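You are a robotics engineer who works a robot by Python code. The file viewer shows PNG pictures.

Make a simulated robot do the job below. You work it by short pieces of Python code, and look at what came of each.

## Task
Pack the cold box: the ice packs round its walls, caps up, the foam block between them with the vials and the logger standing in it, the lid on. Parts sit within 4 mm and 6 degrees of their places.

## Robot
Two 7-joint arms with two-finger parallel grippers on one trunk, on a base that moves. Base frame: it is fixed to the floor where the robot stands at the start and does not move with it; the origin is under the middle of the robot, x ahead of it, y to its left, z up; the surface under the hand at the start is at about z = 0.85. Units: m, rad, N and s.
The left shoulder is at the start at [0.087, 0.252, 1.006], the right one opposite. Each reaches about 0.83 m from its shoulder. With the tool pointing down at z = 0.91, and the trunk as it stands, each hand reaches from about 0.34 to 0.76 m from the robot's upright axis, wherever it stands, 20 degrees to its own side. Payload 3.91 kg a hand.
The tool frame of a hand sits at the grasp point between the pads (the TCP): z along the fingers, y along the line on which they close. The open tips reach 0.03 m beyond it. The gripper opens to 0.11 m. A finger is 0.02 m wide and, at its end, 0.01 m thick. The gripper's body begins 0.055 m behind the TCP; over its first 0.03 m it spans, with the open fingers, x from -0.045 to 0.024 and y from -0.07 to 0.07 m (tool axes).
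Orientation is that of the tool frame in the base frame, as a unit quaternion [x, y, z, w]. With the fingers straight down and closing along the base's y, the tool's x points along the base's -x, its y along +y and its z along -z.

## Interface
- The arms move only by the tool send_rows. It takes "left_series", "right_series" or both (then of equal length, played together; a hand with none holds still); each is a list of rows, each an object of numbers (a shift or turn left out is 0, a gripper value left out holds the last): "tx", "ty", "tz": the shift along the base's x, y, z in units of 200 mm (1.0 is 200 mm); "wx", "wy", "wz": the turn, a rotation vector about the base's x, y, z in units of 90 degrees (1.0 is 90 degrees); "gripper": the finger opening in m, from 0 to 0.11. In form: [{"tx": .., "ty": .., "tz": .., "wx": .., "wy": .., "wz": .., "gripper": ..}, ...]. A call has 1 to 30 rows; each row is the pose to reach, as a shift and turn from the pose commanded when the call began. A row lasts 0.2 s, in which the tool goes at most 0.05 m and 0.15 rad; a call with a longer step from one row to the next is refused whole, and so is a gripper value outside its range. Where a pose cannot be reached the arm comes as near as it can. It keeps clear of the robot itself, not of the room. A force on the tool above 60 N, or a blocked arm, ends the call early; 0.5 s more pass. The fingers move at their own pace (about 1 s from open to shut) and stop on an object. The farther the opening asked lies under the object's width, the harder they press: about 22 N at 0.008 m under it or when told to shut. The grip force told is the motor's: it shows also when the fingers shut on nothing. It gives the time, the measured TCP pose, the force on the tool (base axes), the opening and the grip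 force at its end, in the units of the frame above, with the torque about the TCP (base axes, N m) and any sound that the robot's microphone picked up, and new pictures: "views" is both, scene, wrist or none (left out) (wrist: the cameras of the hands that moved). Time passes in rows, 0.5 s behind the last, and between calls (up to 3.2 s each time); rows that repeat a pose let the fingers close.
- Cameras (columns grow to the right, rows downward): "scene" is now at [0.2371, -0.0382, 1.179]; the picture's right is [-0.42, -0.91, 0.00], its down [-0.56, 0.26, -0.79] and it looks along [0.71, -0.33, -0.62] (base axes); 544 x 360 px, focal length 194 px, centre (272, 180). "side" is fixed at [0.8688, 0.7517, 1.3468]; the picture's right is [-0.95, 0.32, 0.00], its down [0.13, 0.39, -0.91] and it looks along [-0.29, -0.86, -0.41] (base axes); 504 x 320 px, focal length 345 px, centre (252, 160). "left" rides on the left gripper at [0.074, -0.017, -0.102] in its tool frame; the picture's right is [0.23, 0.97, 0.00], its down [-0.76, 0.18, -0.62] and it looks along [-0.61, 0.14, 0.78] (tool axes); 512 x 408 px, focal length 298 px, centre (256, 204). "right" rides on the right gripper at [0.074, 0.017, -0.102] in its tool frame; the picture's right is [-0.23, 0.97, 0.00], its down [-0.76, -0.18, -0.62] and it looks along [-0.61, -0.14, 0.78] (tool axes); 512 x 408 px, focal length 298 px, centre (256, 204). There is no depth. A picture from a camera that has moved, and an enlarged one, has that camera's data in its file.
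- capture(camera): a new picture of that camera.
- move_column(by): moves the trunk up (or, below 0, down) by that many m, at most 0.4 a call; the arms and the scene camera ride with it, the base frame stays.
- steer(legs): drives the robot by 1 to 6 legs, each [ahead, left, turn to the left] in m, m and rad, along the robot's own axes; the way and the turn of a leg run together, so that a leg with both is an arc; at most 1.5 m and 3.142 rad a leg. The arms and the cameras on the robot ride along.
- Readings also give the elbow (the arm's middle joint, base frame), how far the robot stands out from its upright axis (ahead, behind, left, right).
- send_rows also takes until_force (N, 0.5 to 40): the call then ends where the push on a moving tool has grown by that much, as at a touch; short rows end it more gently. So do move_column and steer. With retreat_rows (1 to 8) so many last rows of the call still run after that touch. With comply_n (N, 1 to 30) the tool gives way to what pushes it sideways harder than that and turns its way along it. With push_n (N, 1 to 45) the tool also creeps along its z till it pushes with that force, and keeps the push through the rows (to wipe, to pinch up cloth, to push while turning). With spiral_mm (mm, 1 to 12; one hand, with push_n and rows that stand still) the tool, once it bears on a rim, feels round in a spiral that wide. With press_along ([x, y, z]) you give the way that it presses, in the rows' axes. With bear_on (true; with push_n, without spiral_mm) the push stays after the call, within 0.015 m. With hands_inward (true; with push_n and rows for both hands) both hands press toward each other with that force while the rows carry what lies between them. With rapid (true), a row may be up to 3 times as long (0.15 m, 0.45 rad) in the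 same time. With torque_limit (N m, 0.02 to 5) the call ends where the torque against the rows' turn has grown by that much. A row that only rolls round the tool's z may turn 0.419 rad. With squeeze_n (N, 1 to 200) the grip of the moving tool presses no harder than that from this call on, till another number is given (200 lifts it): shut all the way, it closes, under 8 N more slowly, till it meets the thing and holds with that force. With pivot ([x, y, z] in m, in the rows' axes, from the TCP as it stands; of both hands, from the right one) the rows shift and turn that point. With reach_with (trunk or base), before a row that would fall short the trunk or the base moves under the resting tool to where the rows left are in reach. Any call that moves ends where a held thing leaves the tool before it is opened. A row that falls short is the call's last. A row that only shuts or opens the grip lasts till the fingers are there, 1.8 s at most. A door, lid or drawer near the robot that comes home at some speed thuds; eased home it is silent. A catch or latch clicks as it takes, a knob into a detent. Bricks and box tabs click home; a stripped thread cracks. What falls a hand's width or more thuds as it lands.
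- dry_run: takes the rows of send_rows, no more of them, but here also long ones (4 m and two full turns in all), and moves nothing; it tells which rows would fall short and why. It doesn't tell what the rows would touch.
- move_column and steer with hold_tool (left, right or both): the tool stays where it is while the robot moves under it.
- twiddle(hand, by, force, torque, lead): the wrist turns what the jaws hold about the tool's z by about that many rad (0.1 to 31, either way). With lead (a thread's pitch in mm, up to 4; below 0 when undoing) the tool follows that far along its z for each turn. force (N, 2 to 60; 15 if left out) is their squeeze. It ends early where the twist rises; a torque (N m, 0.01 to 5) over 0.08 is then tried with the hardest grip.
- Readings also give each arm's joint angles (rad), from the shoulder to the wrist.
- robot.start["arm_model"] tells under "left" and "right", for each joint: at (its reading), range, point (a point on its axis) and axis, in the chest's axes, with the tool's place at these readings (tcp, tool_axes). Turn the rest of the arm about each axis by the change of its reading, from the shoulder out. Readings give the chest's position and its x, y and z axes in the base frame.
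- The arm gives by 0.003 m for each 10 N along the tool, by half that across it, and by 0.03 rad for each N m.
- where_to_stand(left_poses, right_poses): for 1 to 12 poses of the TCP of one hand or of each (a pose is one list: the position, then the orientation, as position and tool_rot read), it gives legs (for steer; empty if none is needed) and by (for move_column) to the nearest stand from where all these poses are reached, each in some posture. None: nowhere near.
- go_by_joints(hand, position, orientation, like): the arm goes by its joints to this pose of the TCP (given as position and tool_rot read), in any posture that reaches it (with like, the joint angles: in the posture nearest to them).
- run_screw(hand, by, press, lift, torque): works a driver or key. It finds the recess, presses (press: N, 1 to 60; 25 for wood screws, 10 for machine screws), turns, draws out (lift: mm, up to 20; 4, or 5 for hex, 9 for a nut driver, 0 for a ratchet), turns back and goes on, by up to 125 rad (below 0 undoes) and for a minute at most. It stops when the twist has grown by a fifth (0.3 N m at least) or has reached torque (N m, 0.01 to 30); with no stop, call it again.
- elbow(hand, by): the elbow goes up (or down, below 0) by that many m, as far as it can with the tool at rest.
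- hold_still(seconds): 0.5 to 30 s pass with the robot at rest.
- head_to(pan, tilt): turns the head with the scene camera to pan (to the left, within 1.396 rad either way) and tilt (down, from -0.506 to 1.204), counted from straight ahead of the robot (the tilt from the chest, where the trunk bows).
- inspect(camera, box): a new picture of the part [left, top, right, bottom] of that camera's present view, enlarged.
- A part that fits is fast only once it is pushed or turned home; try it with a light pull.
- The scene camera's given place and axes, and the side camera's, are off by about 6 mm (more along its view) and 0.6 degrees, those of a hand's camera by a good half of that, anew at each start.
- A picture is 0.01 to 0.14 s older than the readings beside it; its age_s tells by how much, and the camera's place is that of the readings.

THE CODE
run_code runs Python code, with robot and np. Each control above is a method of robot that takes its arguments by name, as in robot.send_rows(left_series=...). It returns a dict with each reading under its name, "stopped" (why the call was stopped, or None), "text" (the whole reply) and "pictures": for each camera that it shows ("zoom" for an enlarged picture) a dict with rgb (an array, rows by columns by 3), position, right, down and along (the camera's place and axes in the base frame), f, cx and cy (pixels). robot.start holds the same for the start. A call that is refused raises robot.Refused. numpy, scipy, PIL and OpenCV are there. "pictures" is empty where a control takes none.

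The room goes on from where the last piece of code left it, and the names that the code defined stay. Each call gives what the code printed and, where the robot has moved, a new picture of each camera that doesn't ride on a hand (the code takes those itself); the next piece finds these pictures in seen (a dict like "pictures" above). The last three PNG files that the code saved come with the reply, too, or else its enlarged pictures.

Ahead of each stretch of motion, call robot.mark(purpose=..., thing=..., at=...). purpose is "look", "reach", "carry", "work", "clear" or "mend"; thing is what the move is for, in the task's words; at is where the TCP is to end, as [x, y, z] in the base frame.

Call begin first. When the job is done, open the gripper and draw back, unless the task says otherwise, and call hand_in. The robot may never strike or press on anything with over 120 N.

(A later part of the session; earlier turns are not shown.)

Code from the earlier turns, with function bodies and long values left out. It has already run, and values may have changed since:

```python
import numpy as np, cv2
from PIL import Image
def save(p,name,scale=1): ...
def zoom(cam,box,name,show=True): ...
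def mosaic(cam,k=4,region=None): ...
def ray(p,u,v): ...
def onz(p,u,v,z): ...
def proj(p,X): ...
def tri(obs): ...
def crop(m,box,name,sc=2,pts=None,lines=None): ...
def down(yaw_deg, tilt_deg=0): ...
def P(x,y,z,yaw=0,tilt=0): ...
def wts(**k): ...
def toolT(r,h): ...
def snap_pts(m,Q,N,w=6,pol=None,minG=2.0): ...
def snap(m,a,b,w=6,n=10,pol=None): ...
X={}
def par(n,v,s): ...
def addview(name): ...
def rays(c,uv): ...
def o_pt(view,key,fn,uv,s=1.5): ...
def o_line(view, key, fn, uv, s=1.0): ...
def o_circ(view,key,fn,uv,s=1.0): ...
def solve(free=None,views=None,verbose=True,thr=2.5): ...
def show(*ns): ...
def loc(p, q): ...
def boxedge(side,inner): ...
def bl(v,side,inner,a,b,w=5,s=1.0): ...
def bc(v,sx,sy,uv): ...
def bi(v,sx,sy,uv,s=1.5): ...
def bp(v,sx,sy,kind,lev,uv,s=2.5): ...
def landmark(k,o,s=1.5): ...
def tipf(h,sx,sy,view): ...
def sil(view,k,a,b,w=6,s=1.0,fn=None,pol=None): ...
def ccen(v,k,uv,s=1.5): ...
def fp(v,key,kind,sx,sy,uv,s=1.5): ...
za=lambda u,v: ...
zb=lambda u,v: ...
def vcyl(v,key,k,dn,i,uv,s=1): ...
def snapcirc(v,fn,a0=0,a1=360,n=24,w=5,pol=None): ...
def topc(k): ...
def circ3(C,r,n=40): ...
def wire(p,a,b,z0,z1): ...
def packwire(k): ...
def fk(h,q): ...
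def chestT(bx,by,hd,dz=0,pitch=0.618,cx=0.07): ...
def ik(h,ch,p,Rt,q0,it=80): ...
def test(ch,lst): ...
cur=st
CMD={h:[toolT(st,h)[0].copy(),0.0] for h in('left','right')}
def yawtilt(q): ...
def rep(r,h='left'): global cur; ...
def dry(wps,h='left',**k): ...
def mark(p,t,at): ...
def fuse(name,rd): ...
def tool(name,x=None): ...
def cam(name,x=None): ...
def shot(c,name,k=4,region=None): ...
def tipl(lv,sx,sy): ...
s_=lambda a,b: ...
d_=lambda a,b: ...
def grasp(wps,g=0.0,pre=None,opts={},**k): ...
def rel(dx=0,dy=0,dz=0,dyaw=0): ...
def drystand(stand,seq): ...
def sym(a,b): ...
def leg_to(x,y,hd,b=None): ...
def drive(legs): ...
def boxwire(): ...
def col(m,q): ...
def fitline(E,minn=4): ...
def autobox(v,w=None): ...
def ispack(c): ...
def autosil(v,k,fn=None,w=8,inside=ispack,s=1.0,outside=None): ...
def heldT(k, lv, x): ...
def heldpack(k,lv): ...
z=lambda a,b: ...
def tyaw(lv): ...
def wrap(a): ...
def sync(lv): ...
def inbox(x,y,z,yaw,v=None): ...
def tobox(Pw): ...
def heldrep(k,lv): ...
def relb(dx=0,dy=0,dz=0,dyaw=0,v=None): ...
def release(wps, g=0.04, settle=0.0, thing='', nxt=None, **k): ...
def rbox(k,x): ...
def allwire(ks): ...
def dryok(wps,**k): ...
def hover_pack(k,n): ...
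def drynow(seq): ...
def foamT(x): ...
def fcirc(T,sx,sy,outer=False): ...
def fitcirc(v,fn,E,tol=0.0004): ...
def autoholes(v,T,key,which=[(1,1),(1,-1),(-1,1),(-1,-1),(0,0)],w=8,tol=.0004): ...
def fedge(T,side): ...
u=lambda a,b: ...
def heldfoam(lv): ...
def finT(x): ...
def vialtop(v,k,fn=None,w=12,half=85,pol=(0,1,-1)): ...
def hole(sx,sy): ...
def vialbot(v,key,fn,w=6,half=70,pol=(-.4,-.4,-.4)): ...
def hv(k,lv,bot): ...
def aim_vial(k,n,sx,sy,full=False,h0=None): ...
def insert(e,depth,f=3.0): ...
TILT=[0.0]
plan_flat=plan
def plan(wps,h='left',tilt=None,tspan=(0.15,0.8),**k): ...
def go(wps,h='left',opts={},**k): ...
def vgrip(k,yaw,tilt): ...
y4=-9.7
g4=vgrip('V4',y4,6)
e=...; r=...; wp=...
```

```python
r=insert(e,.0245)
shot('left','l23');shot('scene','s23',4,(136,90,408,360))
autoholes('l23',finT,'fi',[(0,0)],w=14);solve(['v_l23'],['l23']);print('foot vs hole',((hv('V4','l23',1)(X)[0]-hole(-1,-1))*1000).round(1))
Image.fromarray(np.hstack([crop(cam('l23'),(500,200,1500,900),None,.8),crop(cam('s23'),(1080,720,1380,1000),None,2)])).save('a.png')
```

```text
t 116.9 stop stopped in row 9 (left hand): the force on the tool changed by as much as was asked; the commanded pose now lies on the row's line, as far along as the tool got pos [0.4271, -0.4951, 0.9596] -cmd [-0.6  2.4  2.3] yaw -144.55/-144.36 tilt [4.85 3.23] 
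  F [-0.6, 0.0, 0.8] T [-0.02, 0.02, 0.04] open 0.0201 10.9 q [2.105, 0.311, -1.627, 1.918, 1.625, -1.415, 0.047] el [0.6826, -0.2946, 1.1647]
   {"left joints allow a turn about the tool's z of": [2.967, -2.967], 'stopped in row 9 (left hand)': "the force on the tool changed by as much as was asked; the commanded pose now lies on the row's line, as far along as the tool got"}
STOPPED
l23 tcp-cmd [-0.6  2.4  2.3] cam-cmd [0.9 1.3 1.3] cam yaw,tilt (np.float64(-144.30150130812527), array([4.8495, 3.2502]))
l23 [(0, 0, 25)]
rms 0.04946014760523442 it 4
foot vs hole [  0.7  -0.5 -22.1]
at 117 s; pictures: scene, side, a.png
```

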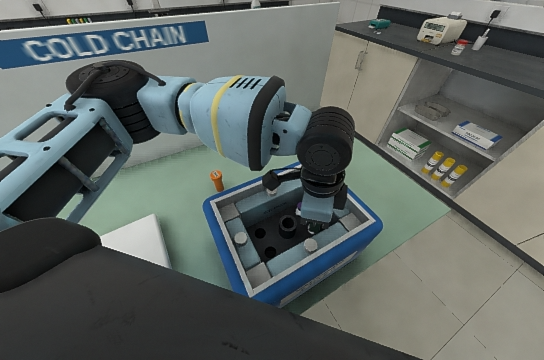

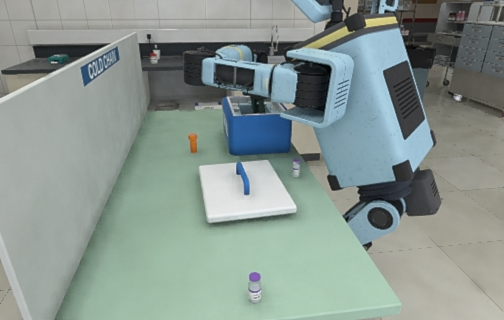

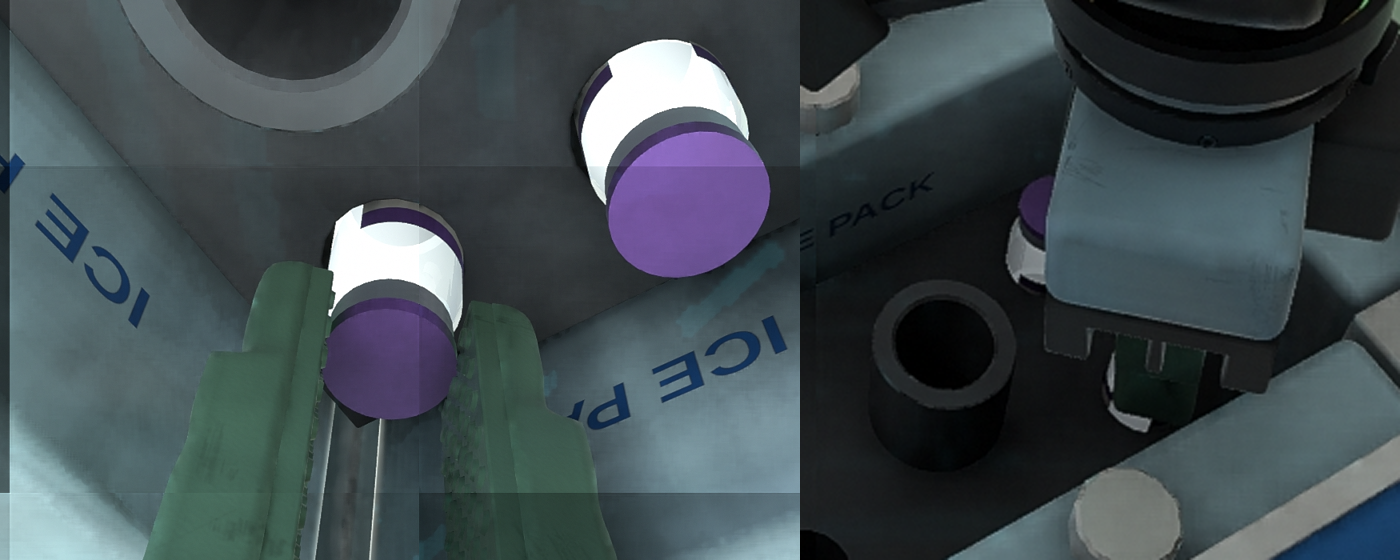

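```python
sync('l23')
mark('clear','vial',rel(dz=.095));r=release([rel(dz=.015)+(.06,),rel(dz=.095)+(.14,)],g=.026,ramp=0.3)
def drystand2(stand,seq):
    bx,by,hd=stand;c,s=np.cos(np.radians(hd)),np.sin(np.radians(hd));rows=[];b0=cur['robot x, y, heading'];Rs=down(CMD['left'][1],TILT[0])
    for x,y,z,yaw,t in seq:
        d=np.array([x-bx,y-by]);q=loc(b0,[c*d[0]+s*d[1],-s*d[0]+c*d[1],z]);e=(q-CMD['left'][0])/.2;w=(down(yaw-hd+np.degrees(b0[2]),t)*Rs.inv()).as_rotvec()/(np.pi/2)
        rows.append(dict(tx=e[0],ty=e[1],tz=e[2],wx=w[0],wy=w[1],wz=w[2]))
    try: return robot.dry_run(left_series=rows)['text']
    except robot.Refused as e: return 'REF '+str(e)
hFL,hNL,hC=hole(1,1),hole(-1,1),hole(0,0)
qa=[(.6,-.05,1.03,-40,3),(.711,.306,.96,33,8),(.711,.306,.923,33,8),(.69,.24,.98,33,8),(.62,-.1,1.07,34,8),(*hFL[:2],1.09,35.6,8),(*hFL[:2],.958,35.6,8),(*hFL[:2],1.05,35.6,8),(.45,-.17,1.04,-20,0),(.4335,-.119,.98,-40,0),(.4335,-.119,.923,-40,0),(.4335,-.13,1.06,-40,0),(*hNL[:2],1.09,-54,0),(*hNL[:2],.958,-54,0)]
qb=[(*hNL[:2],1.05,-54,0),(.702,-.399,1.0,-34,8),(.702,-.399,.935,-34,8),(.69,-.40,1.08,-34,8),(*hC[:2],1.1,-34,8),(*hC[:2],.99,-34,8),(*hC[:2],1.06,-34,8),(.622,-.069,1.0,-96,0),(.622,-.069,.92,-96,0),(.622,-.069,1.08,-96,0),(*hC[:2],1.09,-99,0),(*hC[:2],1.05,-99,0)]
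for sd in[(-.01,-.227,-30),(-.002,-.227,-30),(-.02,-.227,-30)]:
    print(sd,loc((sd[0],sd[1],np.radians(sd[2])),[.063,.252,0]));print('  ',drystand2(sd,qa)[:200]);print('  ',drystand2(sd,qb)[:200])
print(cur['chest position'],cur['trunk travel left (down, up)'],cur['stands out'],cur['robot x, y, heading'])
```

```text
t 118.7 stop None pos [0.4272, -0.4955, 1.0532] -cmd [-0.4  0.6 -1.3] yaw -144.55/-144.42 tilt [4.85 3.23] 
  F [0.4, 0.4, 0.2] T [0.03, 0.04, 0.0] open 0.0262 0.1 q [2.248, 0.305, -1.491, 1.869, 1.812, -1.546, 0.023] el [0.6819, -0.2902, 1.209]
   {"left joints allow a turn about the tool's z of": [2.967, -3.316]}
(-0.01, -0.227, -30) [ 0.1706 -0.0403  0.    ]
   every row is in reach
   every row is in reach
(-0.002, -0.227, -30) [ 0.1786 -0.0403  0.    ]
   every row is in reach
   every row is in reach
(-0.02, -0.227, -30) [ 0.1606 -0.0403  0.    ]
   every row is in reach
   every row is in reach
[0.2223, -0.1981, 1.1489] [-0.404, 0.11] [0.467, 0.29, 0.379, 0.504] [0.1958, -0.1575, -0.957]
at 119 s; pictures: scene, side
```

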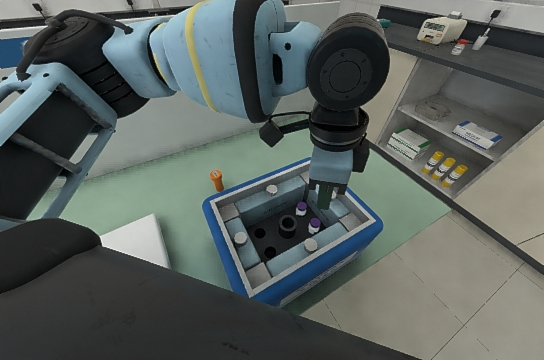

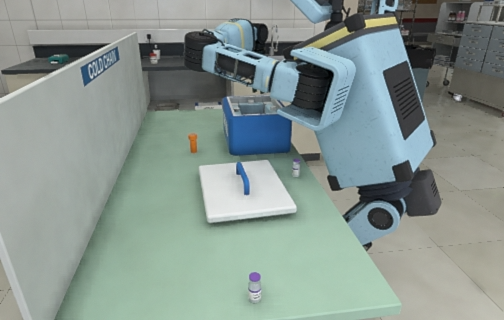

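```python
y3=np.degrees(X['box'][2])+45;g3=vgrip('V3',y3,8);mark('reach','vial',g3)
r=drive([leg_to(-.009,-.227,-30)])
CMD['left']=[0.3*CMD['left'][0]+0.7*np.array(r['left_position']),CMD['left'][1]+wrap(yawtilt(r['left_tool_rot'])[0]-CMD['left'][1])]
b=r['robot x, y, heading'];sd=(b[0],b[1],np.degrees(b[2]));print(drystand2(sd,qa)[:200],drystand2(sd,qb)[:200])
wp=[(.50,-.28,1.06,-78),(.63,.0,1.02,-20),(g3[0]-.01,g3[1]-.015,.965,y3,.2),(g3[0],g3[1],.947,y3,.07)]
if not r['stopped'] and dryok(wp,grip=.038,tilt=8,v=.22):
    r=go(wp,grip=.038,tilt=8,v=.22)
    shot('left','l24');shot('scene','s24',4,(0,90,408,360));autobox('s24')
    vialtop('l24','V3',w=24);solve(['V3','v_l24','v_s24']);vialtop('l24','V3',w=6);solve(['V3','v_l24','v_s24']);show('V3');print(tool('l24')[0],CMD['left'])
    crop(cam('l24'),(700,300,1300,860),'a.png',1,lines=allwire(['V3']))
    crop(cam('s24'),(400,400,1700,1100),'b.png',.9,lines=allwire(['V1','LOG','lid'])+boxwire())
```

```text
t 121.1 stop None pos [0.3435, -0.4372, 1.0534] -cmd [ 1.   3.5 -1.1] yaw -119.53/-119.90 tilt [3.07 4.97] 
  F [0.6, 0.2, 0.2] T [0.02, 0.02, 0.01] open 0.0262 0.1 q [2.25, 0.305, -1.491, 1.869, 1.812, -1.546, 0.023] el [0.4858, -0.1429, 1.2117]
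base [-0.0089 -0.2288 -0.529 ] -30.309467362420552
every row is in reach every row is in reach
26 rows: every row is in reach
t 126.5 stop None pos [0.7093, 0.3067, 0.9475] -cmd [-1.   1.7  0.5] yaw 35.60/35.64 tilt [-6.16 -4.38] 
  F [-0.6, -0.2, -0.2] T [-0.01, 0.01, 0.0] open 0.038 0.1 q [2.093, 1.47, -1.677, 0.761, 1.553, -1.422, 0.443] el [0.3922, 0.2048, 1.1403]
   {"left joints allow a turn about the tool's z of": [3.316, -2.443]}
l24 tcp-cmd [-1.   1.7  0.5] cam-cmd [ 0.6  1.7 -0.9] cam yaw,tilt (np.float64(35.705609401548166), array([-6.3668, -4.3636]))
s24 ['n0', 'n1', 'f0', 'f1', 'l0', 'l1', 'r0', 'r1']
l24 V3 24
rms 0.11904272013224824 it 4
l24 V3 24
rms 0.11821079973334027 it 4
V3 [0.7133 0.3071] +- [0.2 0.2]
[0.7098 0.306  0.9462] [array([0.7103, 0.305 , 0.947 ]), np.float64(35.64158208638293)]
at 127 s; pictures: scene, side, a.png, b.png
```

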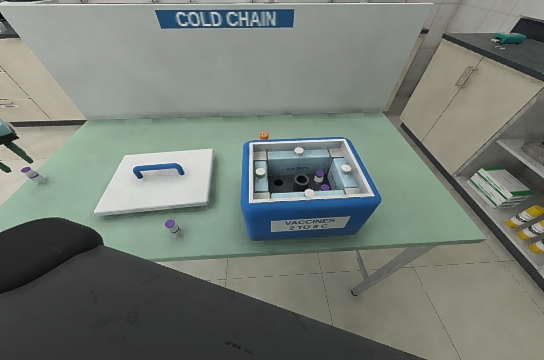

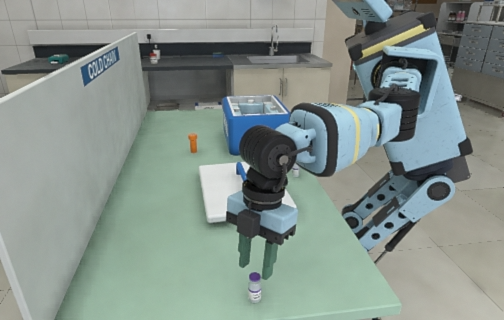

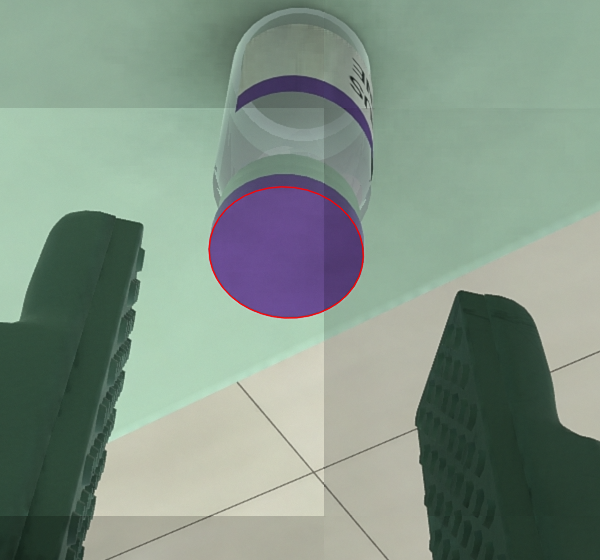

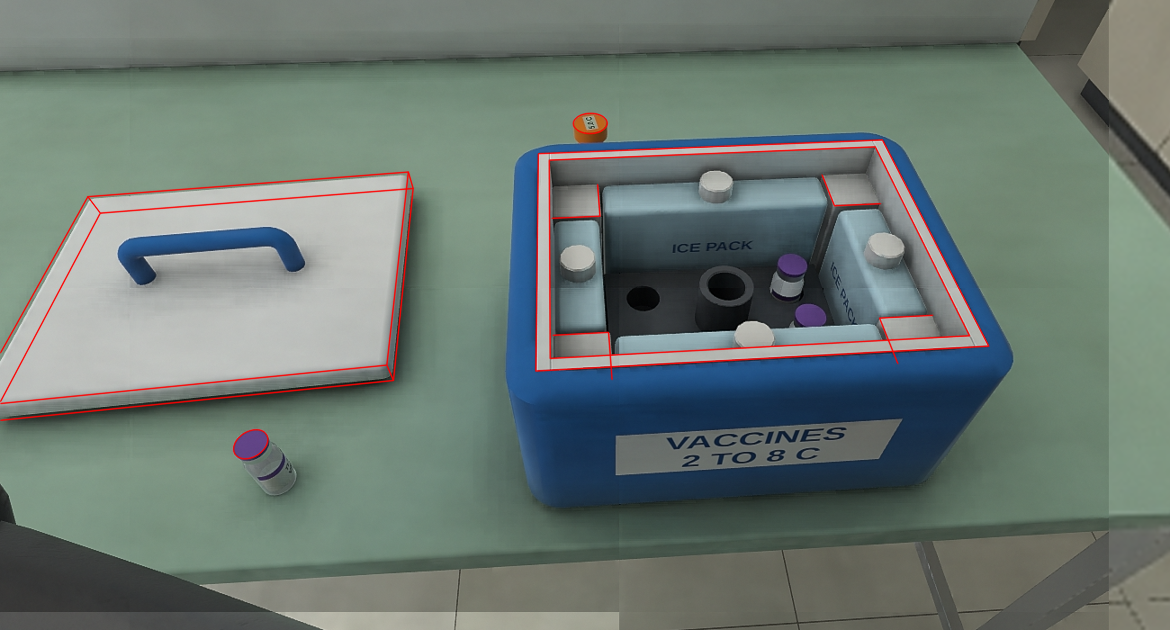

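```python
sync('l24');g3=vgrip('V3',y3,8)
r=grasp([(g3[0],g3[1],g3[2]+.012,y3),(g3[0],g3[1],g3[2]+.0006,y3)],v=0.06)
if not r['stopped'] and 0.017<r['left_opening']<0.025:
    h=hole(1,1)-down(y3,8).apply([0,0,.0255]);mark('carry','vial',(h[0],h[1],.959))
    wp=[rel(dz=.012)+(.06,),(.69,.22,.98,y3,.2),(.62,-.02,1.045,y3),(.535,-.25,1.09,y3),(h[0]+.008,h[1]+.025,1.09,y3),(h[0],h[1],1.075,y3,.12),(h[0],h[1],1.0,y3,.1),(h[0],h[1],.992,y3,.04)]
    if dryok(wp,v=.23):
        r=go(wp,v=.23);shot('left','l25');shot('scene','s25',4,(136,90,408,270));autobox('l25');autobox('s25');solve(['v_l25','v_s25'],['l25','s25'])
        _ah=autoholes
        def autoholes(v,T,key,which=None,**k): return _ah(v,T,key,which or (FREE if v[0]=='l' else [q for q in FREE if q!=(-1,1)]),**k)
        FREE=[(1,1),(-1,1),(0,0)]
        e=aim_vial('V3',25,1,1,h0=[.0005,0,.0085,0,np.radians(7.7),0])
        crop(cam('l25'),(300,0,1700,1000),'b.png',.6)
```

```text
t 129.0 stop None pos [0.7081, 0.3046, 0.9248] -cmd [-2.3 -0.5  1.1] yaw 35.60/35.64 tilt [-6.27 -4.41] 
  F [0.5, -0.7, -0.1] T [-0.03, 0.02, 0.01] open 0.02 10.4 q [2.028, 1.471, -1.691, 0.773, 1.6, -1.363, 0.454] el [0.3917, 0.2094, 1.1367]
   {'left_mean force': [-0.23, 0.11, 0.39], 'right_mean force': [-0.15, -0.11, -0.04], "left joints allow a turn about the tool's z of": [3.316, -2.443]}
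26 rows: every row is in reach
t 134.4 stop None pos [0.4866, -0.3997, 0.992] -cmd [-1.1 -1.   0. ] yaw 35.60/35.64 tilt [-6.27 -4.41] 
  F [0.3, 0.0, 0.7] T [0.03, -0.03, 0.02] open 0.02 10.1 q [2.224, 0.422, -1.695, 1.677, 1.646, -1.606, 2.388] el [0.4977, -0.1066, 1.1938]
   {"left joints allow a turn about the tool's z of": [5.236, -0.524]}
l25 tcp-cmd [-1.1 -1.   0. ] cam-cmd [ 1.4  1.  -0.5] cam yaw,tilt (np.float64(35.61544790097992), array([-6.2511, -4.4669]))
l25 ['f0', 'f1', 'l0', 'l1']
s25 ['n0', 'n1', 'f0', 'f1', 'l0', 'l1', 'r0', 'r1']
rms 0.5238364550225838 it 4
l25 [(1, 1, 25), (-1, 1, 32), (0, 0, 18)]
s25 [(1, 1, 21), (0, 0, 32)]
l25 hV3 24
s25 hV3 None
l25 hV3 24
s25 hV3 24
rms 0.34596264700824536 it 4
l25 [(1, 1, 25), (-1, 1, 32), (0, 0, 19)]
s25 [(1, 1, 19), (0, 0, 32)]
l25 hV3 24
s25 hV3 None
l25 hV3 24
s25 hV3 24
rms 0.32523379891930354 it 4
h_V3 [ 0.0011 -0.0001  0.0084  0.0083  0.129  -0.    ] +- [0.3 0.1 0.5 2.1 3.9 0.1]
vb [0.0115] +- [0.1]
fin [ 0.4577 -0.4468 -0.1683] +- [0.3 0.3 1.5]
hole-foot mm [ -0.45  -0.81 -10.5 ] hole-top [ -0.33  -0.39 -62.51] tool-cmd [-0.1  0.3  0.3]
at 134 s; pictures: scene, side, a.png, b.png
```

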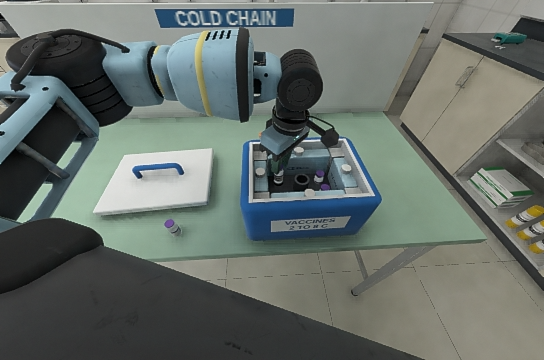

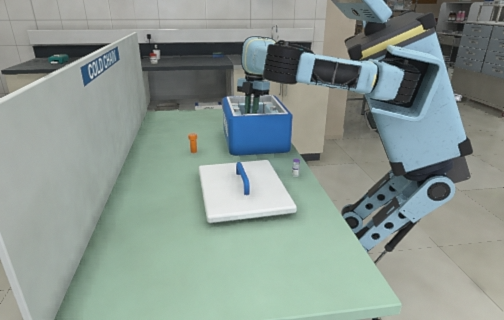

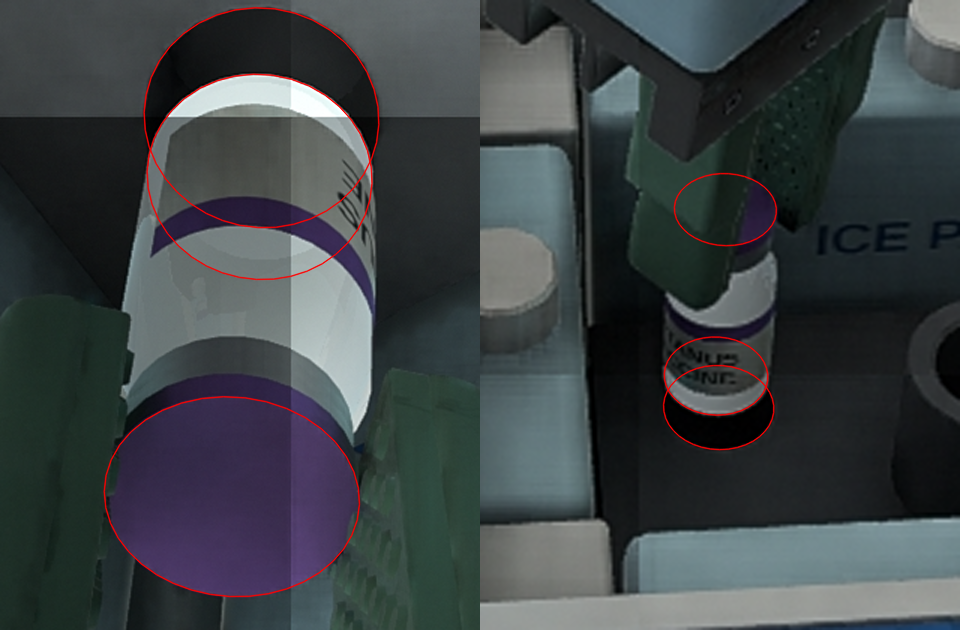

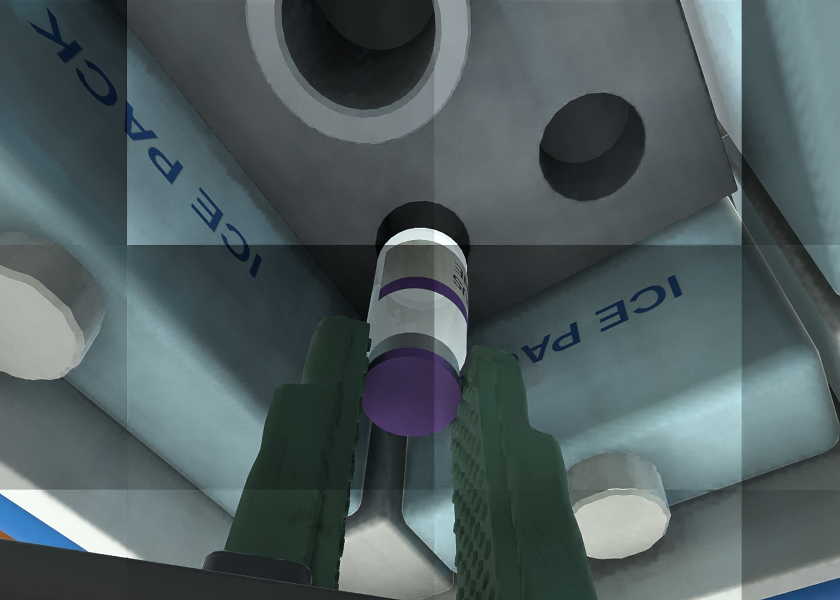

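```python
z0=tool('l25')[0][2];r=insert(e,.0238)
shot('left','l26');sync('l26')
print('sunk',z0-tool('l26')[0][2]+e[2])
if z0-tool('l26')[0][2]+e[2]>0.0205:
    mark('clear','vial',rel(dz=.07));r=release([rel(dz=.015)+(.06,),rel(dz=.07)+(.14,)],g=.026,ramp=0.3)
    g1=vgrip('V1',y3,0)
    wp=[rel(-.004,.015,.02),(.445,-.2,1.04,y3),(g1[0],g1[1]-.004,.985,y3,.16),(g1[0],g1[1],.947,y3,.08)]
    b=r['robot x, y, heading'];t=drystand2((b[0],b[1],np.degrees(b[2])),[(*w[:4],0) for w in wp]+[(*g1,y3,0),(g1[0],g1[1]-.03,1.06,y3,0),(*hNL[:2],1.09,y3,0),(*hNL[:2],.958,y3,0)]);print(t)
    if 'every row' in t and dryok(wp,grip=(.038,.2),tilt=0):
        mark('reach','vial',g1);r=go(wp,grip=(.038,.2),tilt=0)
        shot('left','l27');shot('scene','s27',4,(136,90,408,270));autobox('s27')
        vialtop('l27','V1',w=24);solve(['V1','v_l27','v_s27']);vialtop('l27','V1',w=6);solve(['V1','v_l27','v_s27']);show('V1');print(tool('l27')[0],CMD['left'])
        Image.fromarray(np.hstack([crop(cam('l27'),(700,300,1300,860),None,1,lines=allwire(['V1'])),crop(cam('s27'),(1020,550,1400,830),None,2)])).save('a.png')
else: crop(cam('l26'),(500,200,1500,900),'a.png',1)
```

```text
t 137.0 stop stopped in row 9 (left hand): the force on the tool changed by as much as was asked; the commanded pose now lies on the row's line, as far along as the tool got pos [0.4867, -0.3999, 0.9601] -cmd [-0.5 -0.4  2.4] yaw 35.60/35.64 tilt [-6.27 -4.41] 
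  F [0.2, -0.4, 0.4] T [0.01, -0.01, 0.0] open 0.02 10.9 q [2.168, 0.421, -1.719, 1.686, 1.59, -1.564, 2.403] el [0.5007, -0.1088, 1.1775]
   {"left joints allow a turn about the tool's z of": [5.411, -0.524], 'stopped in row 9 (left hand)': "the force on the tool changed by as much as was asked; the commanded pose now lies on the row's line, as far along as the tool got"}
STOPPED
l26 tcp-cmd [-0.5 -0.4  2.4] cam-cmd [1.5 0.1 1.6] cam yaw,tilt (np.float64(35.58339186916432), array([-6.3781, -4.5089]))
sunk 0.022121537070461272
t 138.7 stop None pos [0.4867, -0.3994, 1.0301] -cmd [-1.   0.3  0.4] yaw 35.60/35.59 tilt [-6.27 -4.41] 
  F [-0.3, 0.0, -0.8] T [-0.02, 0.0, 0.03] open 0.0257 0.1 q [2.26, 0.419, -1.632, 1.658, 1.684, -1.679, 2.375] el [0.4925, -0.1071, 1.2096]
   {"left joints allow a turn about the tool's z of": [5.236, -0.524]}
every row is in reach
14 rows: every row is in reach
t 141.9 stop None pos [0.4329, -0.1182, 0.9476] -cmd [-1.   1.1  0.6] yaw 35.64/35.64 tilt [-0.18  0.18] 
  F [0.1, -0.2, 0.0] T [0.02, 0.0, -0.04] open 0.0381 0.0 q [2.1, 1.396, -1.653, 2.468, 1.562, -1.546, 2.22] el [0.4093, 0.1887, 1.144]
   {"left joints allow a turn about the tool's z of": [5.236, -0.698]}
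l27 tcp-cmd [-1.   1.1  0.6] cam-cmd [ 0.1 -0.6 -0.2] cam yaw,tilt (np.float64(35.63240817005191), array([-0.0538,  0.1993]))
s27 ['n0', 'n1', 'f0', 'f1', 'l0', 'l1', 'r0', 'r1']
l27 V1 24
rms 0.16795954492520698 it 4
l27 V1 24
rms 0.1665636442482728 it 4
V1 [ 0.4339 -0.1193] +- [0.1 0.1]
[ 0.4331 -0.1194  0.9469] [array([ 0.4339, -0.1193,  0.947 ]), np.float64(35.64158208638293)]
at 142 s; pictures: scene, side, a.png
```

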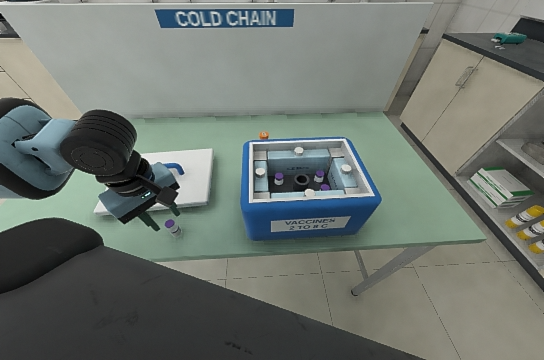

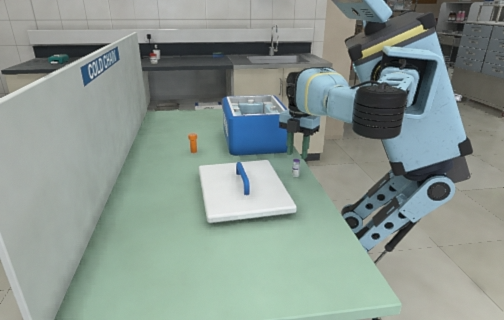

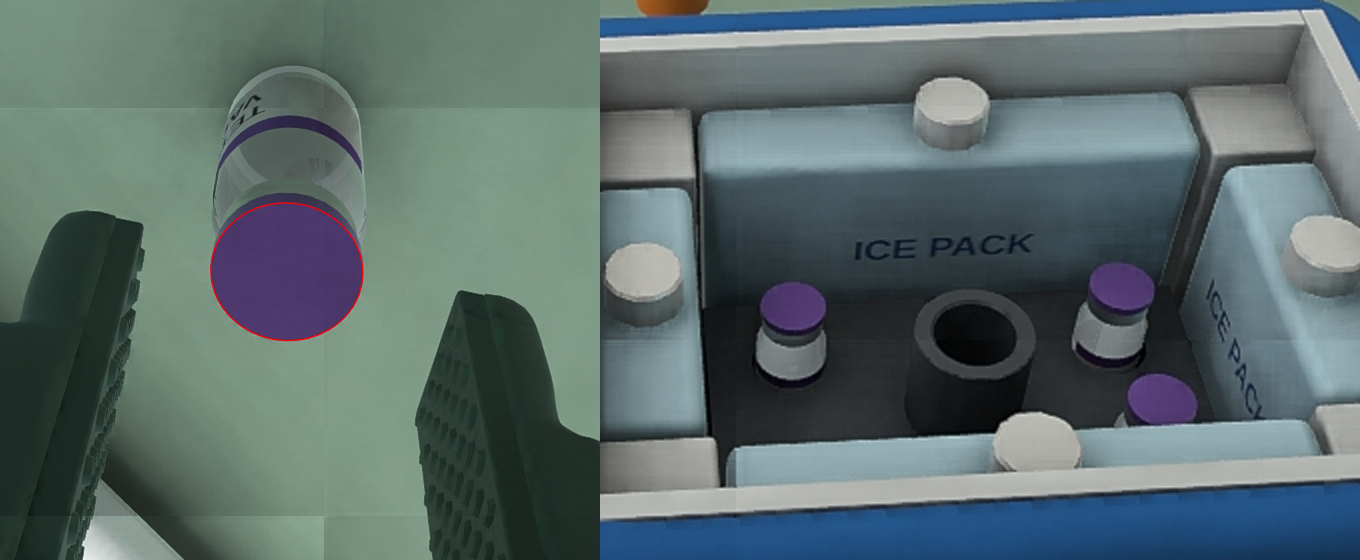

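```python
sync('l27');g1=vgrip('V1',y3,0)
r=grasp([(g1[0],g1[1],g1[2]+.012,y3),(g1[0],g1[1],g1[2],y3)],v=0.06)
if not r['stopped'] and 0.017<r['left_opening']<0.025:
    h=hole(-1,1);mark('carry','vial',(h[0],h[1],.959))
    wp=[rel(dz=.012)+(.06,),rel(0,-.015,.09)+(.17,),(.437,-.21,1.09,y3),(h[0],h[1]+.025,1.09,y3),(h[0],h[1],1.075,y3,.12),(h[0],h[1],1.0,y3,.1),(h[0],h[1],.991,y3,.04)]
    if dryok(wp):
        r=go(wp);shot('left','l28');shot('scene','s28',4,(136,90,408,270));autobox('l28');autobox('s28');solve(['v_l28','v_s28'],['l28','s28'])
        FREE=[(-1,1),(0,0)];_vb=vialbot
        def vialbot(v,*a,**k):
            if v!='s28': _vb(v,*a,**k)
        e=aim_vial('V1',28,-1,1,h0=[.0005,0,.0086,0.007,-.005,0])
        crop(cam('l28'),(300,0,1700,1000),'b.png',.6)
```

```text
t 144.6 stop None pos [0.4336, -0.1184, 0.9243] -cmd [-0.3  0.9  0.9] yaw 35.64/35.64 tilt [-0.18  0.18] 
  F [0.2, 0.2, 0.5] T [0.04, 0.02, 0.0] open 0.0199 10.6 q [2.04, 1.393, -1.684, 2.459, 1.487, -1.497, 2.218] el [0.4107, 0.1901, 1.1375]
   {'left_mean force': [0.1, -0.2, -0.12], 'right_mean force': [0.48, 0.54, -0.21], "left joints allow a turn about the tool's z of": [5.236, -0.698]}
19 rows: every row is in reach
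t 148.7 stop None pos [0.4445, -0.3893, 0.9906] -cmd [ 1.2 -0.7 -0.4] yaw 35.64/35.64 tilt [-0.18  0.18] 
  F [-0.4, 0.9, 0.9] T [-0.01, -0.01, -0.01] open 0.0199 10.2 q [2.218, 0.49, -1.669, 1.831, 1.721, -1.515, 2.477] el [0.5032, -0.0867, 1.1912]
   {"left joints allow a turn about the tool's z of": [5.411, -0.524]}
l28 tcp-cmd [ 1.2 -0.7 -0.4] cam-cmd [ 2.2 -1.3  0.1] cam yaw,tilt (np.float64(35.593891735780694), array([-0.132 ,  0.3063]))
l28 ['n0', 'n1', 'l0', 'l1']
s28 ['n0', 'n1', 'f0', 'f1', 'l0', 'l1', 'r0', 'r1']
rms 0.48939148276703043 it 4
l28 [(-1, 1, 18), (0, 0, 25)]
s28 [(0, 0, 29)]
l28 hV1 24
s28 hV1 11
l28 hV1 24
rms 0.3980105410746282 it 4
l28 [(-1, 1, 21), (0, 0, 32)]
s28 [(0, 0, 28)]
l28 hV1 24
s28 hV1 11
l28 hV1 24
rms 0.395253630202203 it 4
h_V1 [-0.0006 -0.      0.0093  0.011  -0.0045  0.    ] +- [0.3 0.1 0.4 1.9 2.9 0.1]
vb [0.0115] +- [0.1]
fin [ 0.4577 -0.4468 -0.1683] +- [0.3 0.3 1.5]
hole-foot mm [-0.25 -0.09 -8.78] hole-top [ -0.27   0.34 -60.8 ] tool-cmd [ 0.7  0.1 -1. ]
at 149 s; pictures: scene, side, a.png, b.png
```

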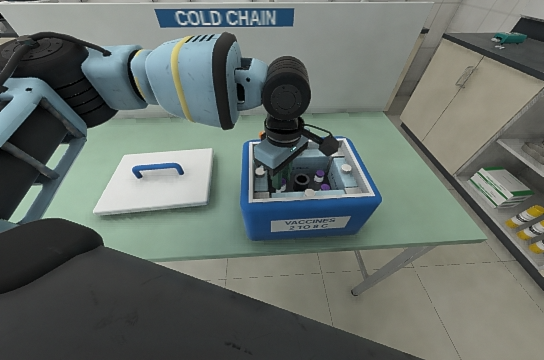

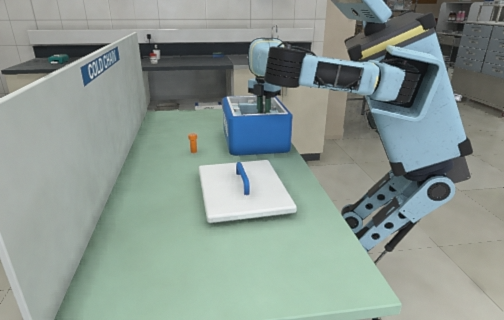

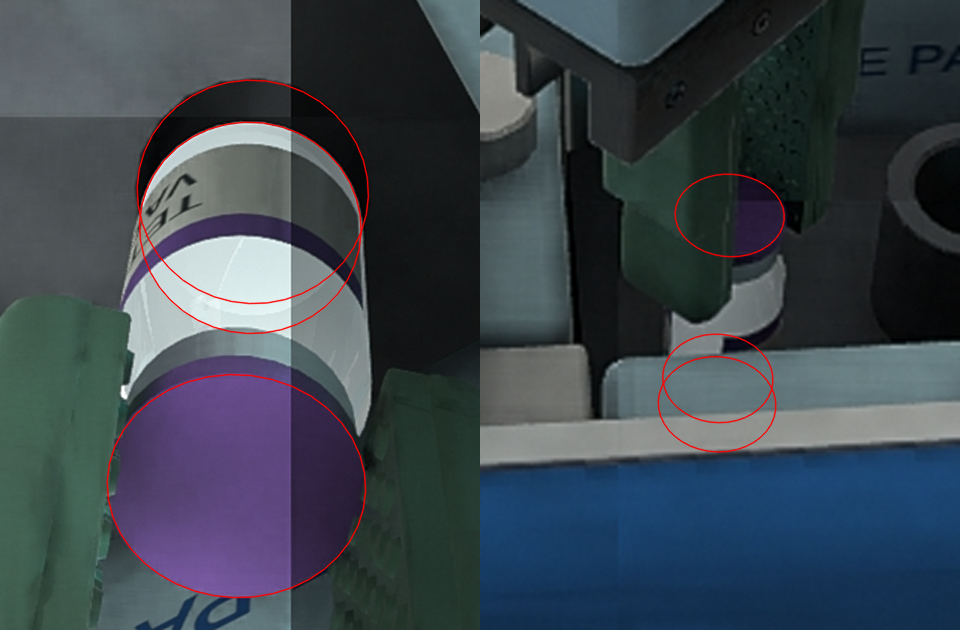

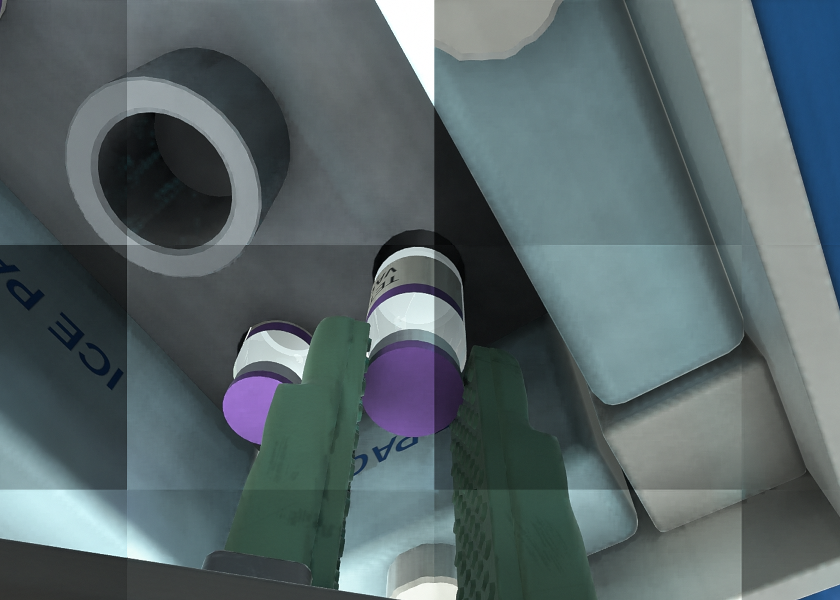

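```python
z0=tool('l28')[0][2];r=insert(e,.0232)
shot('left','l29');sync('l29')
print('sunk',z0-tool('l29')[0][2]+e[2])
def lgrip(yaw,tilt): return np.array([X['LOG'][0],X['LOG'][1],X['logd'][0]-.007])-down(yaw,tilt).apply([0,0,.021])
if z0-tool('l29')[0][2]+e[2]>0.0205:
    mark('clear','vial',rel(dz=.07));r=release([rel(dz=.015)+(.06,),rel(dz=.07)+(.14,)],g=.026,ramp=0.3)
    yL=-34;gl=lgrip(yL,8)
    wp=[rel(.015,0,.02,-4),(.63,-.395,1.045,-18),(gl[0]-.004,gl[1],1.0,yL,.16),(gl[0],gl[1],.961,yL,.08)]
    if dryok(wp,grip=(.05,.2),tilt=8):
        mark('reach','logger',gl);r=go(wp,grip=(.05,.2),tilt=8)
        shot('left','l30');shot('scene','s30',4,(136,90,408,270));autobox('s30')
        vialtop('l30','LOG',w=24,pol=(-.7,0,.7));solve(['LOG','v_l30','v_s30']);vialtop('l30','LOG',w=8,pol=(-.7,0,.7));vialtop('l12','LOG',w=6,pol=(-.7,0,.7))
        par('lb',.0118,.001);lbot=lambda x:(np.array([x['LOG'][0],x['LOG'][1],x['zt'][0]]),x['lb'][0])
        vialbot('l30','LOG',lbot,w=8,pol=(-.7,0,.7));vialbot('l12','LOG',lbot,w=6,pol=(-.7,0,.7));solve();show('LOG','logd','lb');print(tool('l30')[0],CMD['left'])
        Image.fromarray(np.hstack([crop(cam('l30'),(700,250,1300,810),None,1,lines=allwire(['LOG'])+[circ3(*lbot(X))]),crop(cam('s30'),(1020,550,1400,830),None,2)])).save('a.png')
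else: crop(cam('l29'),(500,200,1500,900),'a.png',1)
```

```text
t 151.0 stop None pos [0.4427, -0.389, 0.9578] -cmd [-0.3 -0.3 -1.2] yaw 35.64/35.64 tilt [-0.18  0.18] 
  F [0.6, -0.8, -0.1] T [-0.04, -0.01, 0.0] open 0.0199 10.5 q [2.164, 0.49, -1.696, 1.841, 1.66, -1.473, 2.487] el [0.5011, -0.0863, 1.1743]
   {"left joints allow a turn about the tool's z of": [5.411, -0.524]}
l29 tcp-cmd [-0.3 -0.3 -1.2] cam-cmd [ 0.8  0.6 -0.7] cam yaw,tilt (np.float64(35.62571635186813), array([-0.0968,  0.3453]))
sunk 0.023146801807474415
t 152.8 stop None pos [0.4428, -0.3873, 1.029] -cmd [-0.4  1.3  0.9] yaw 35.64/35.63 tilt [-0.18  0.18] 
  F [-0.3, 0.2, 0.7] T [-0.02, 0.02, 0.03] open 0.026 0.1 q [2.271, 0.49, -1.623, 1.815, 1.784, -1.573, 2.468] el [0.4968, -0.0828, 1.2115]
   {"left joints allow a turn about the tool's z of": [5.411, -0.524]}
15 rows: every row is in reach
t 156.3 stop None pos [0.7022, -0.3983, 0.9617] -cmd [-0.7  0.9  0.7] yaw -33.93/-34.00 tilt [-6.52  4.5 ] 
  F [0.4, -0.2, 0.2] T [0.02, 0.01, -0.01] open 0.0498 0.1 q [2.075, 0.337, -1.628, 0.833, 1.571, -1.438, 0.435] el [0.495, -0.139, 1.149]
   {"left joints allow a turn about the tool's z of": [3.316, -2.443]}
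l30 tcp-cmd [-0.7  0.9  0.7] cam-cmd [0.4 0.5 1.8] cam yaw,tilt (np.float64(-33.89189152509543), array([-6.6939,  4.4781]))
s30 ['n0', 'n1', 'f0', 'f1', 'l0', 'l1', 'r0', 'r1']
l30 LOG 24
rms 0.18660422340185626 it 4
l30 LOG 24
l12 LOG 24
l30 LOG 24
l12 LOG 24
rms 0.27150244851947747 it 4
 bad ('scene0', 'tipc') [ 2.6 -0.6]
LOG [ 0.7059 -0.401 ] +- [0.3 0.3]
logd [0.9154 0.0159 0.0118] +- [0.5 0.1 0.3]
lb [0.0119] +- [0.2]
[ 0.7021 -0.3988  0.9619] [array([ 0.7029, -0.3992,  0.961 ]), np.float64(-34.0)]
at 156 s; pictures: scene, side, a.png
```

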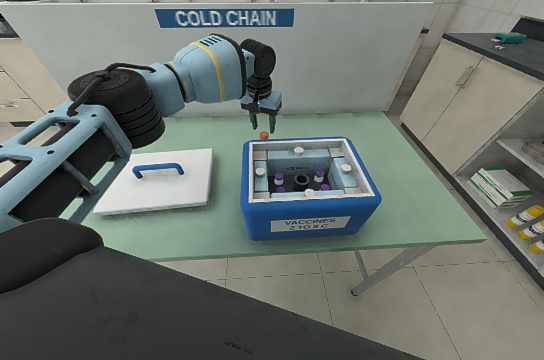

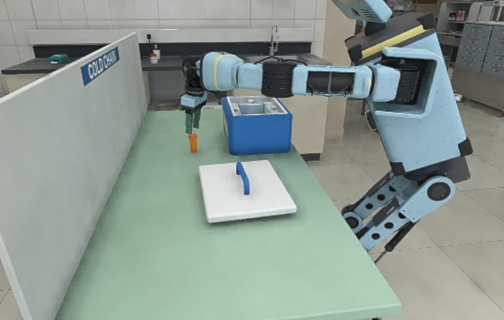

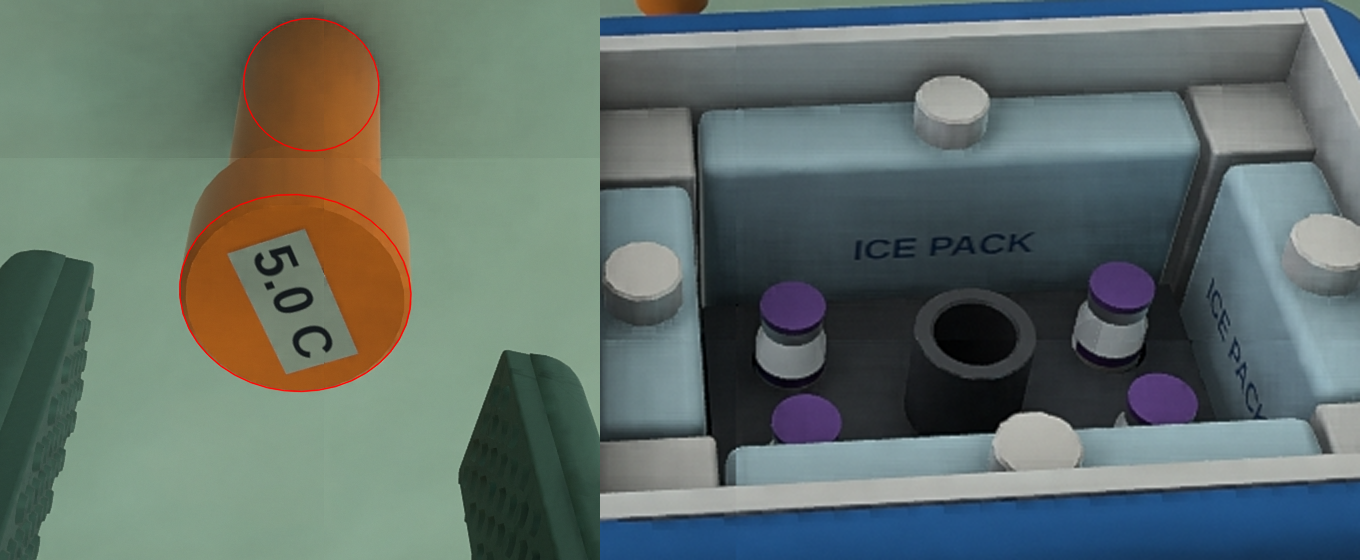

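```python
sync('l30');gl=lgrip(yL,8)
r=grasp([(gl[0],gl[1],gl[2]+.018,yL),(gl[0],gl[1],gl[2],yL)],v=0.07)
def hl_(lv,bot):
    def f(x):
        o,B=heldT('L',lv,x)
        return (o-B[:,2]*(x['logd'][0]-x['zt'][0]),x['lb'][0]) if bot else (o,x['logd'][1])
    return f
if not r['stopped'] and 0.028<r['left_opening']<0.035:
    h=hole(0,0)-down(yL,8).apply([0,0,.021]);mark('carry','logger',(h[0],h[1],.987))
    wp=[rel(dz=.012)+(.06,),rel(-.008,0,.11)+(.17,),(.64,-.412,1.098,yL),(h[0]+.025,h[1]+.005,1.096,yL),(h[0],h[1],1.082,yL,.12),(h[0],h[1],1.042,yL,.09),(h[0],h[1],1.034,yL,.04)]
    if dryok(wp):
        r=go(wp);l,s='l31','s31';shot('left',l);shot('scene',s,4,(136,90,408,270));autobox(l);autobox(s);solve(['v_'+l,'v_'+s],[l,s])
        FREE=[(0,0)];op=(-.7,0,.7)
        par('h_L',[.001,0,.016,.005,np.radians(7.7),0],np.array([.002,.0003,.001,.006,.03,1e-4]))
        for it in range(2):
            autoholes(l,finT,'fi',w=7-2*it);autoholes(s,finT,'fi',w=3,tol=.0006)
            vialtop(l,'hL',hl_(l,0),w=16-9*it,half=60,pol=op)
            if it==0: solve(['h_L','v_'+l,'v_'+s],[l,s],verbose=False)
            vialbot(l,'hL',hl_(l,1),w=12-6*it,pol=op);vialbot(s,'hL',hl_(l,1),w=4,pol=op);solve(['h_L','v_'+l,'v_'+s],[l,s])
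        show('h_L');e=hole(0,0)-hl_(l,1)(X)[0];print('hole-foot',(e*1000).round(2),'hole-top',((hole(0,0)-hl_(l,0)(X)[0])*1000).round(2))
        ln=[circ3(*fcirc(finT,0,0)(X)),circ3(*hl_(l,0)(X)),circ3(*hl_(l,1)(X))];q=proj(cam(s),hole(0,0)+[0,0,.02]).astype(int)
        crop(cam(l),(200,0,1800,1000),'a.png',.7,lines=ln);crop(cam(s),(q[0]-80,q[1]-100,q[0]+80,q[1]+70),'b.png',3,lines=ln)
```

```text
t 158.8 stop None pos [0.7038, -0.4007, 0.9302] -cmd [ 0.3 -1.3  1. ] yaw -33.82/-34.00 tilt [-6.52  4.49] 
  F [0.2, 0.0, -0.1] T [0.02, 0.02, 0.02] open 0.0304 10.4 q [2.019, 0.321, -1.625, 0.801, 1.545, -1.393, 0.422] el [0.4921, -0.1426, 1.1333]
   {'left_mean force': [-0.24, -0.79, -0.32], 'right_mean force': [0.08, 0.52, 0.05], "left joints allow a turn about the tool's z of": [3.316, -2.618]}
17 rows: every row is in reach
t 162.6 stop None pos [0.457, -0.4454, 1.0335] -cmd [ 1.2 -0.  -0.5] yaw -33.82/-34.00 tilt [-6.63  4.53] 
  F [0.0, -0.1, 0.4] T [0.01, 0.01, 0.01] open 0.0304 10.9 q [2.239, 0.358, -1.588, 1.677, 1.637, -1.562, 1.257] el [0.4875, -0.1276, 1.2061]
   {"left joints allow a turn about the tool's z of": [4.189, -1.745]}
l31 tcp-cmd [ 1.2 -0.  -0.5] cam-cmd [ 1.2  0.4 -0.9] cam yaw,tilt (np.float64(-33.867083808326186), array([-6.6606,  4.3847]))
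l31 ['f0', 'f1', 'l0', 'l1', 'r0', 'r1']
s31 ['n0', 'n1', 'f0', 'f1', 'l0', 'l1', 'r0', 'r1']
rms 0.22115175068985862 it 4
l31 [(0, 0, 14)]
s31 [(0, 0, 20)]
l31 hL 24
l31 hL 24
s31 hL 24
rms 0.5268723409248941 it 4
l31 [(0, 0, 17)]
s31 [(0, 0, 20)]
l31 hL 24
l31 hL 24
s31 hL 24
rms 0.4914140941179976 it 4
h_L [-0.0007 -0.      0.0161 -0.001   0.1396  0.    ] +- [0.5 0.1 0.6 1.8 5.1 0.1]
hole-foot [ 0.35 -0.99 -8.63] hole-top [  0.37  -0.93 -73.56]
at 163 s; pictures: scene, side, a.png, b.png
```

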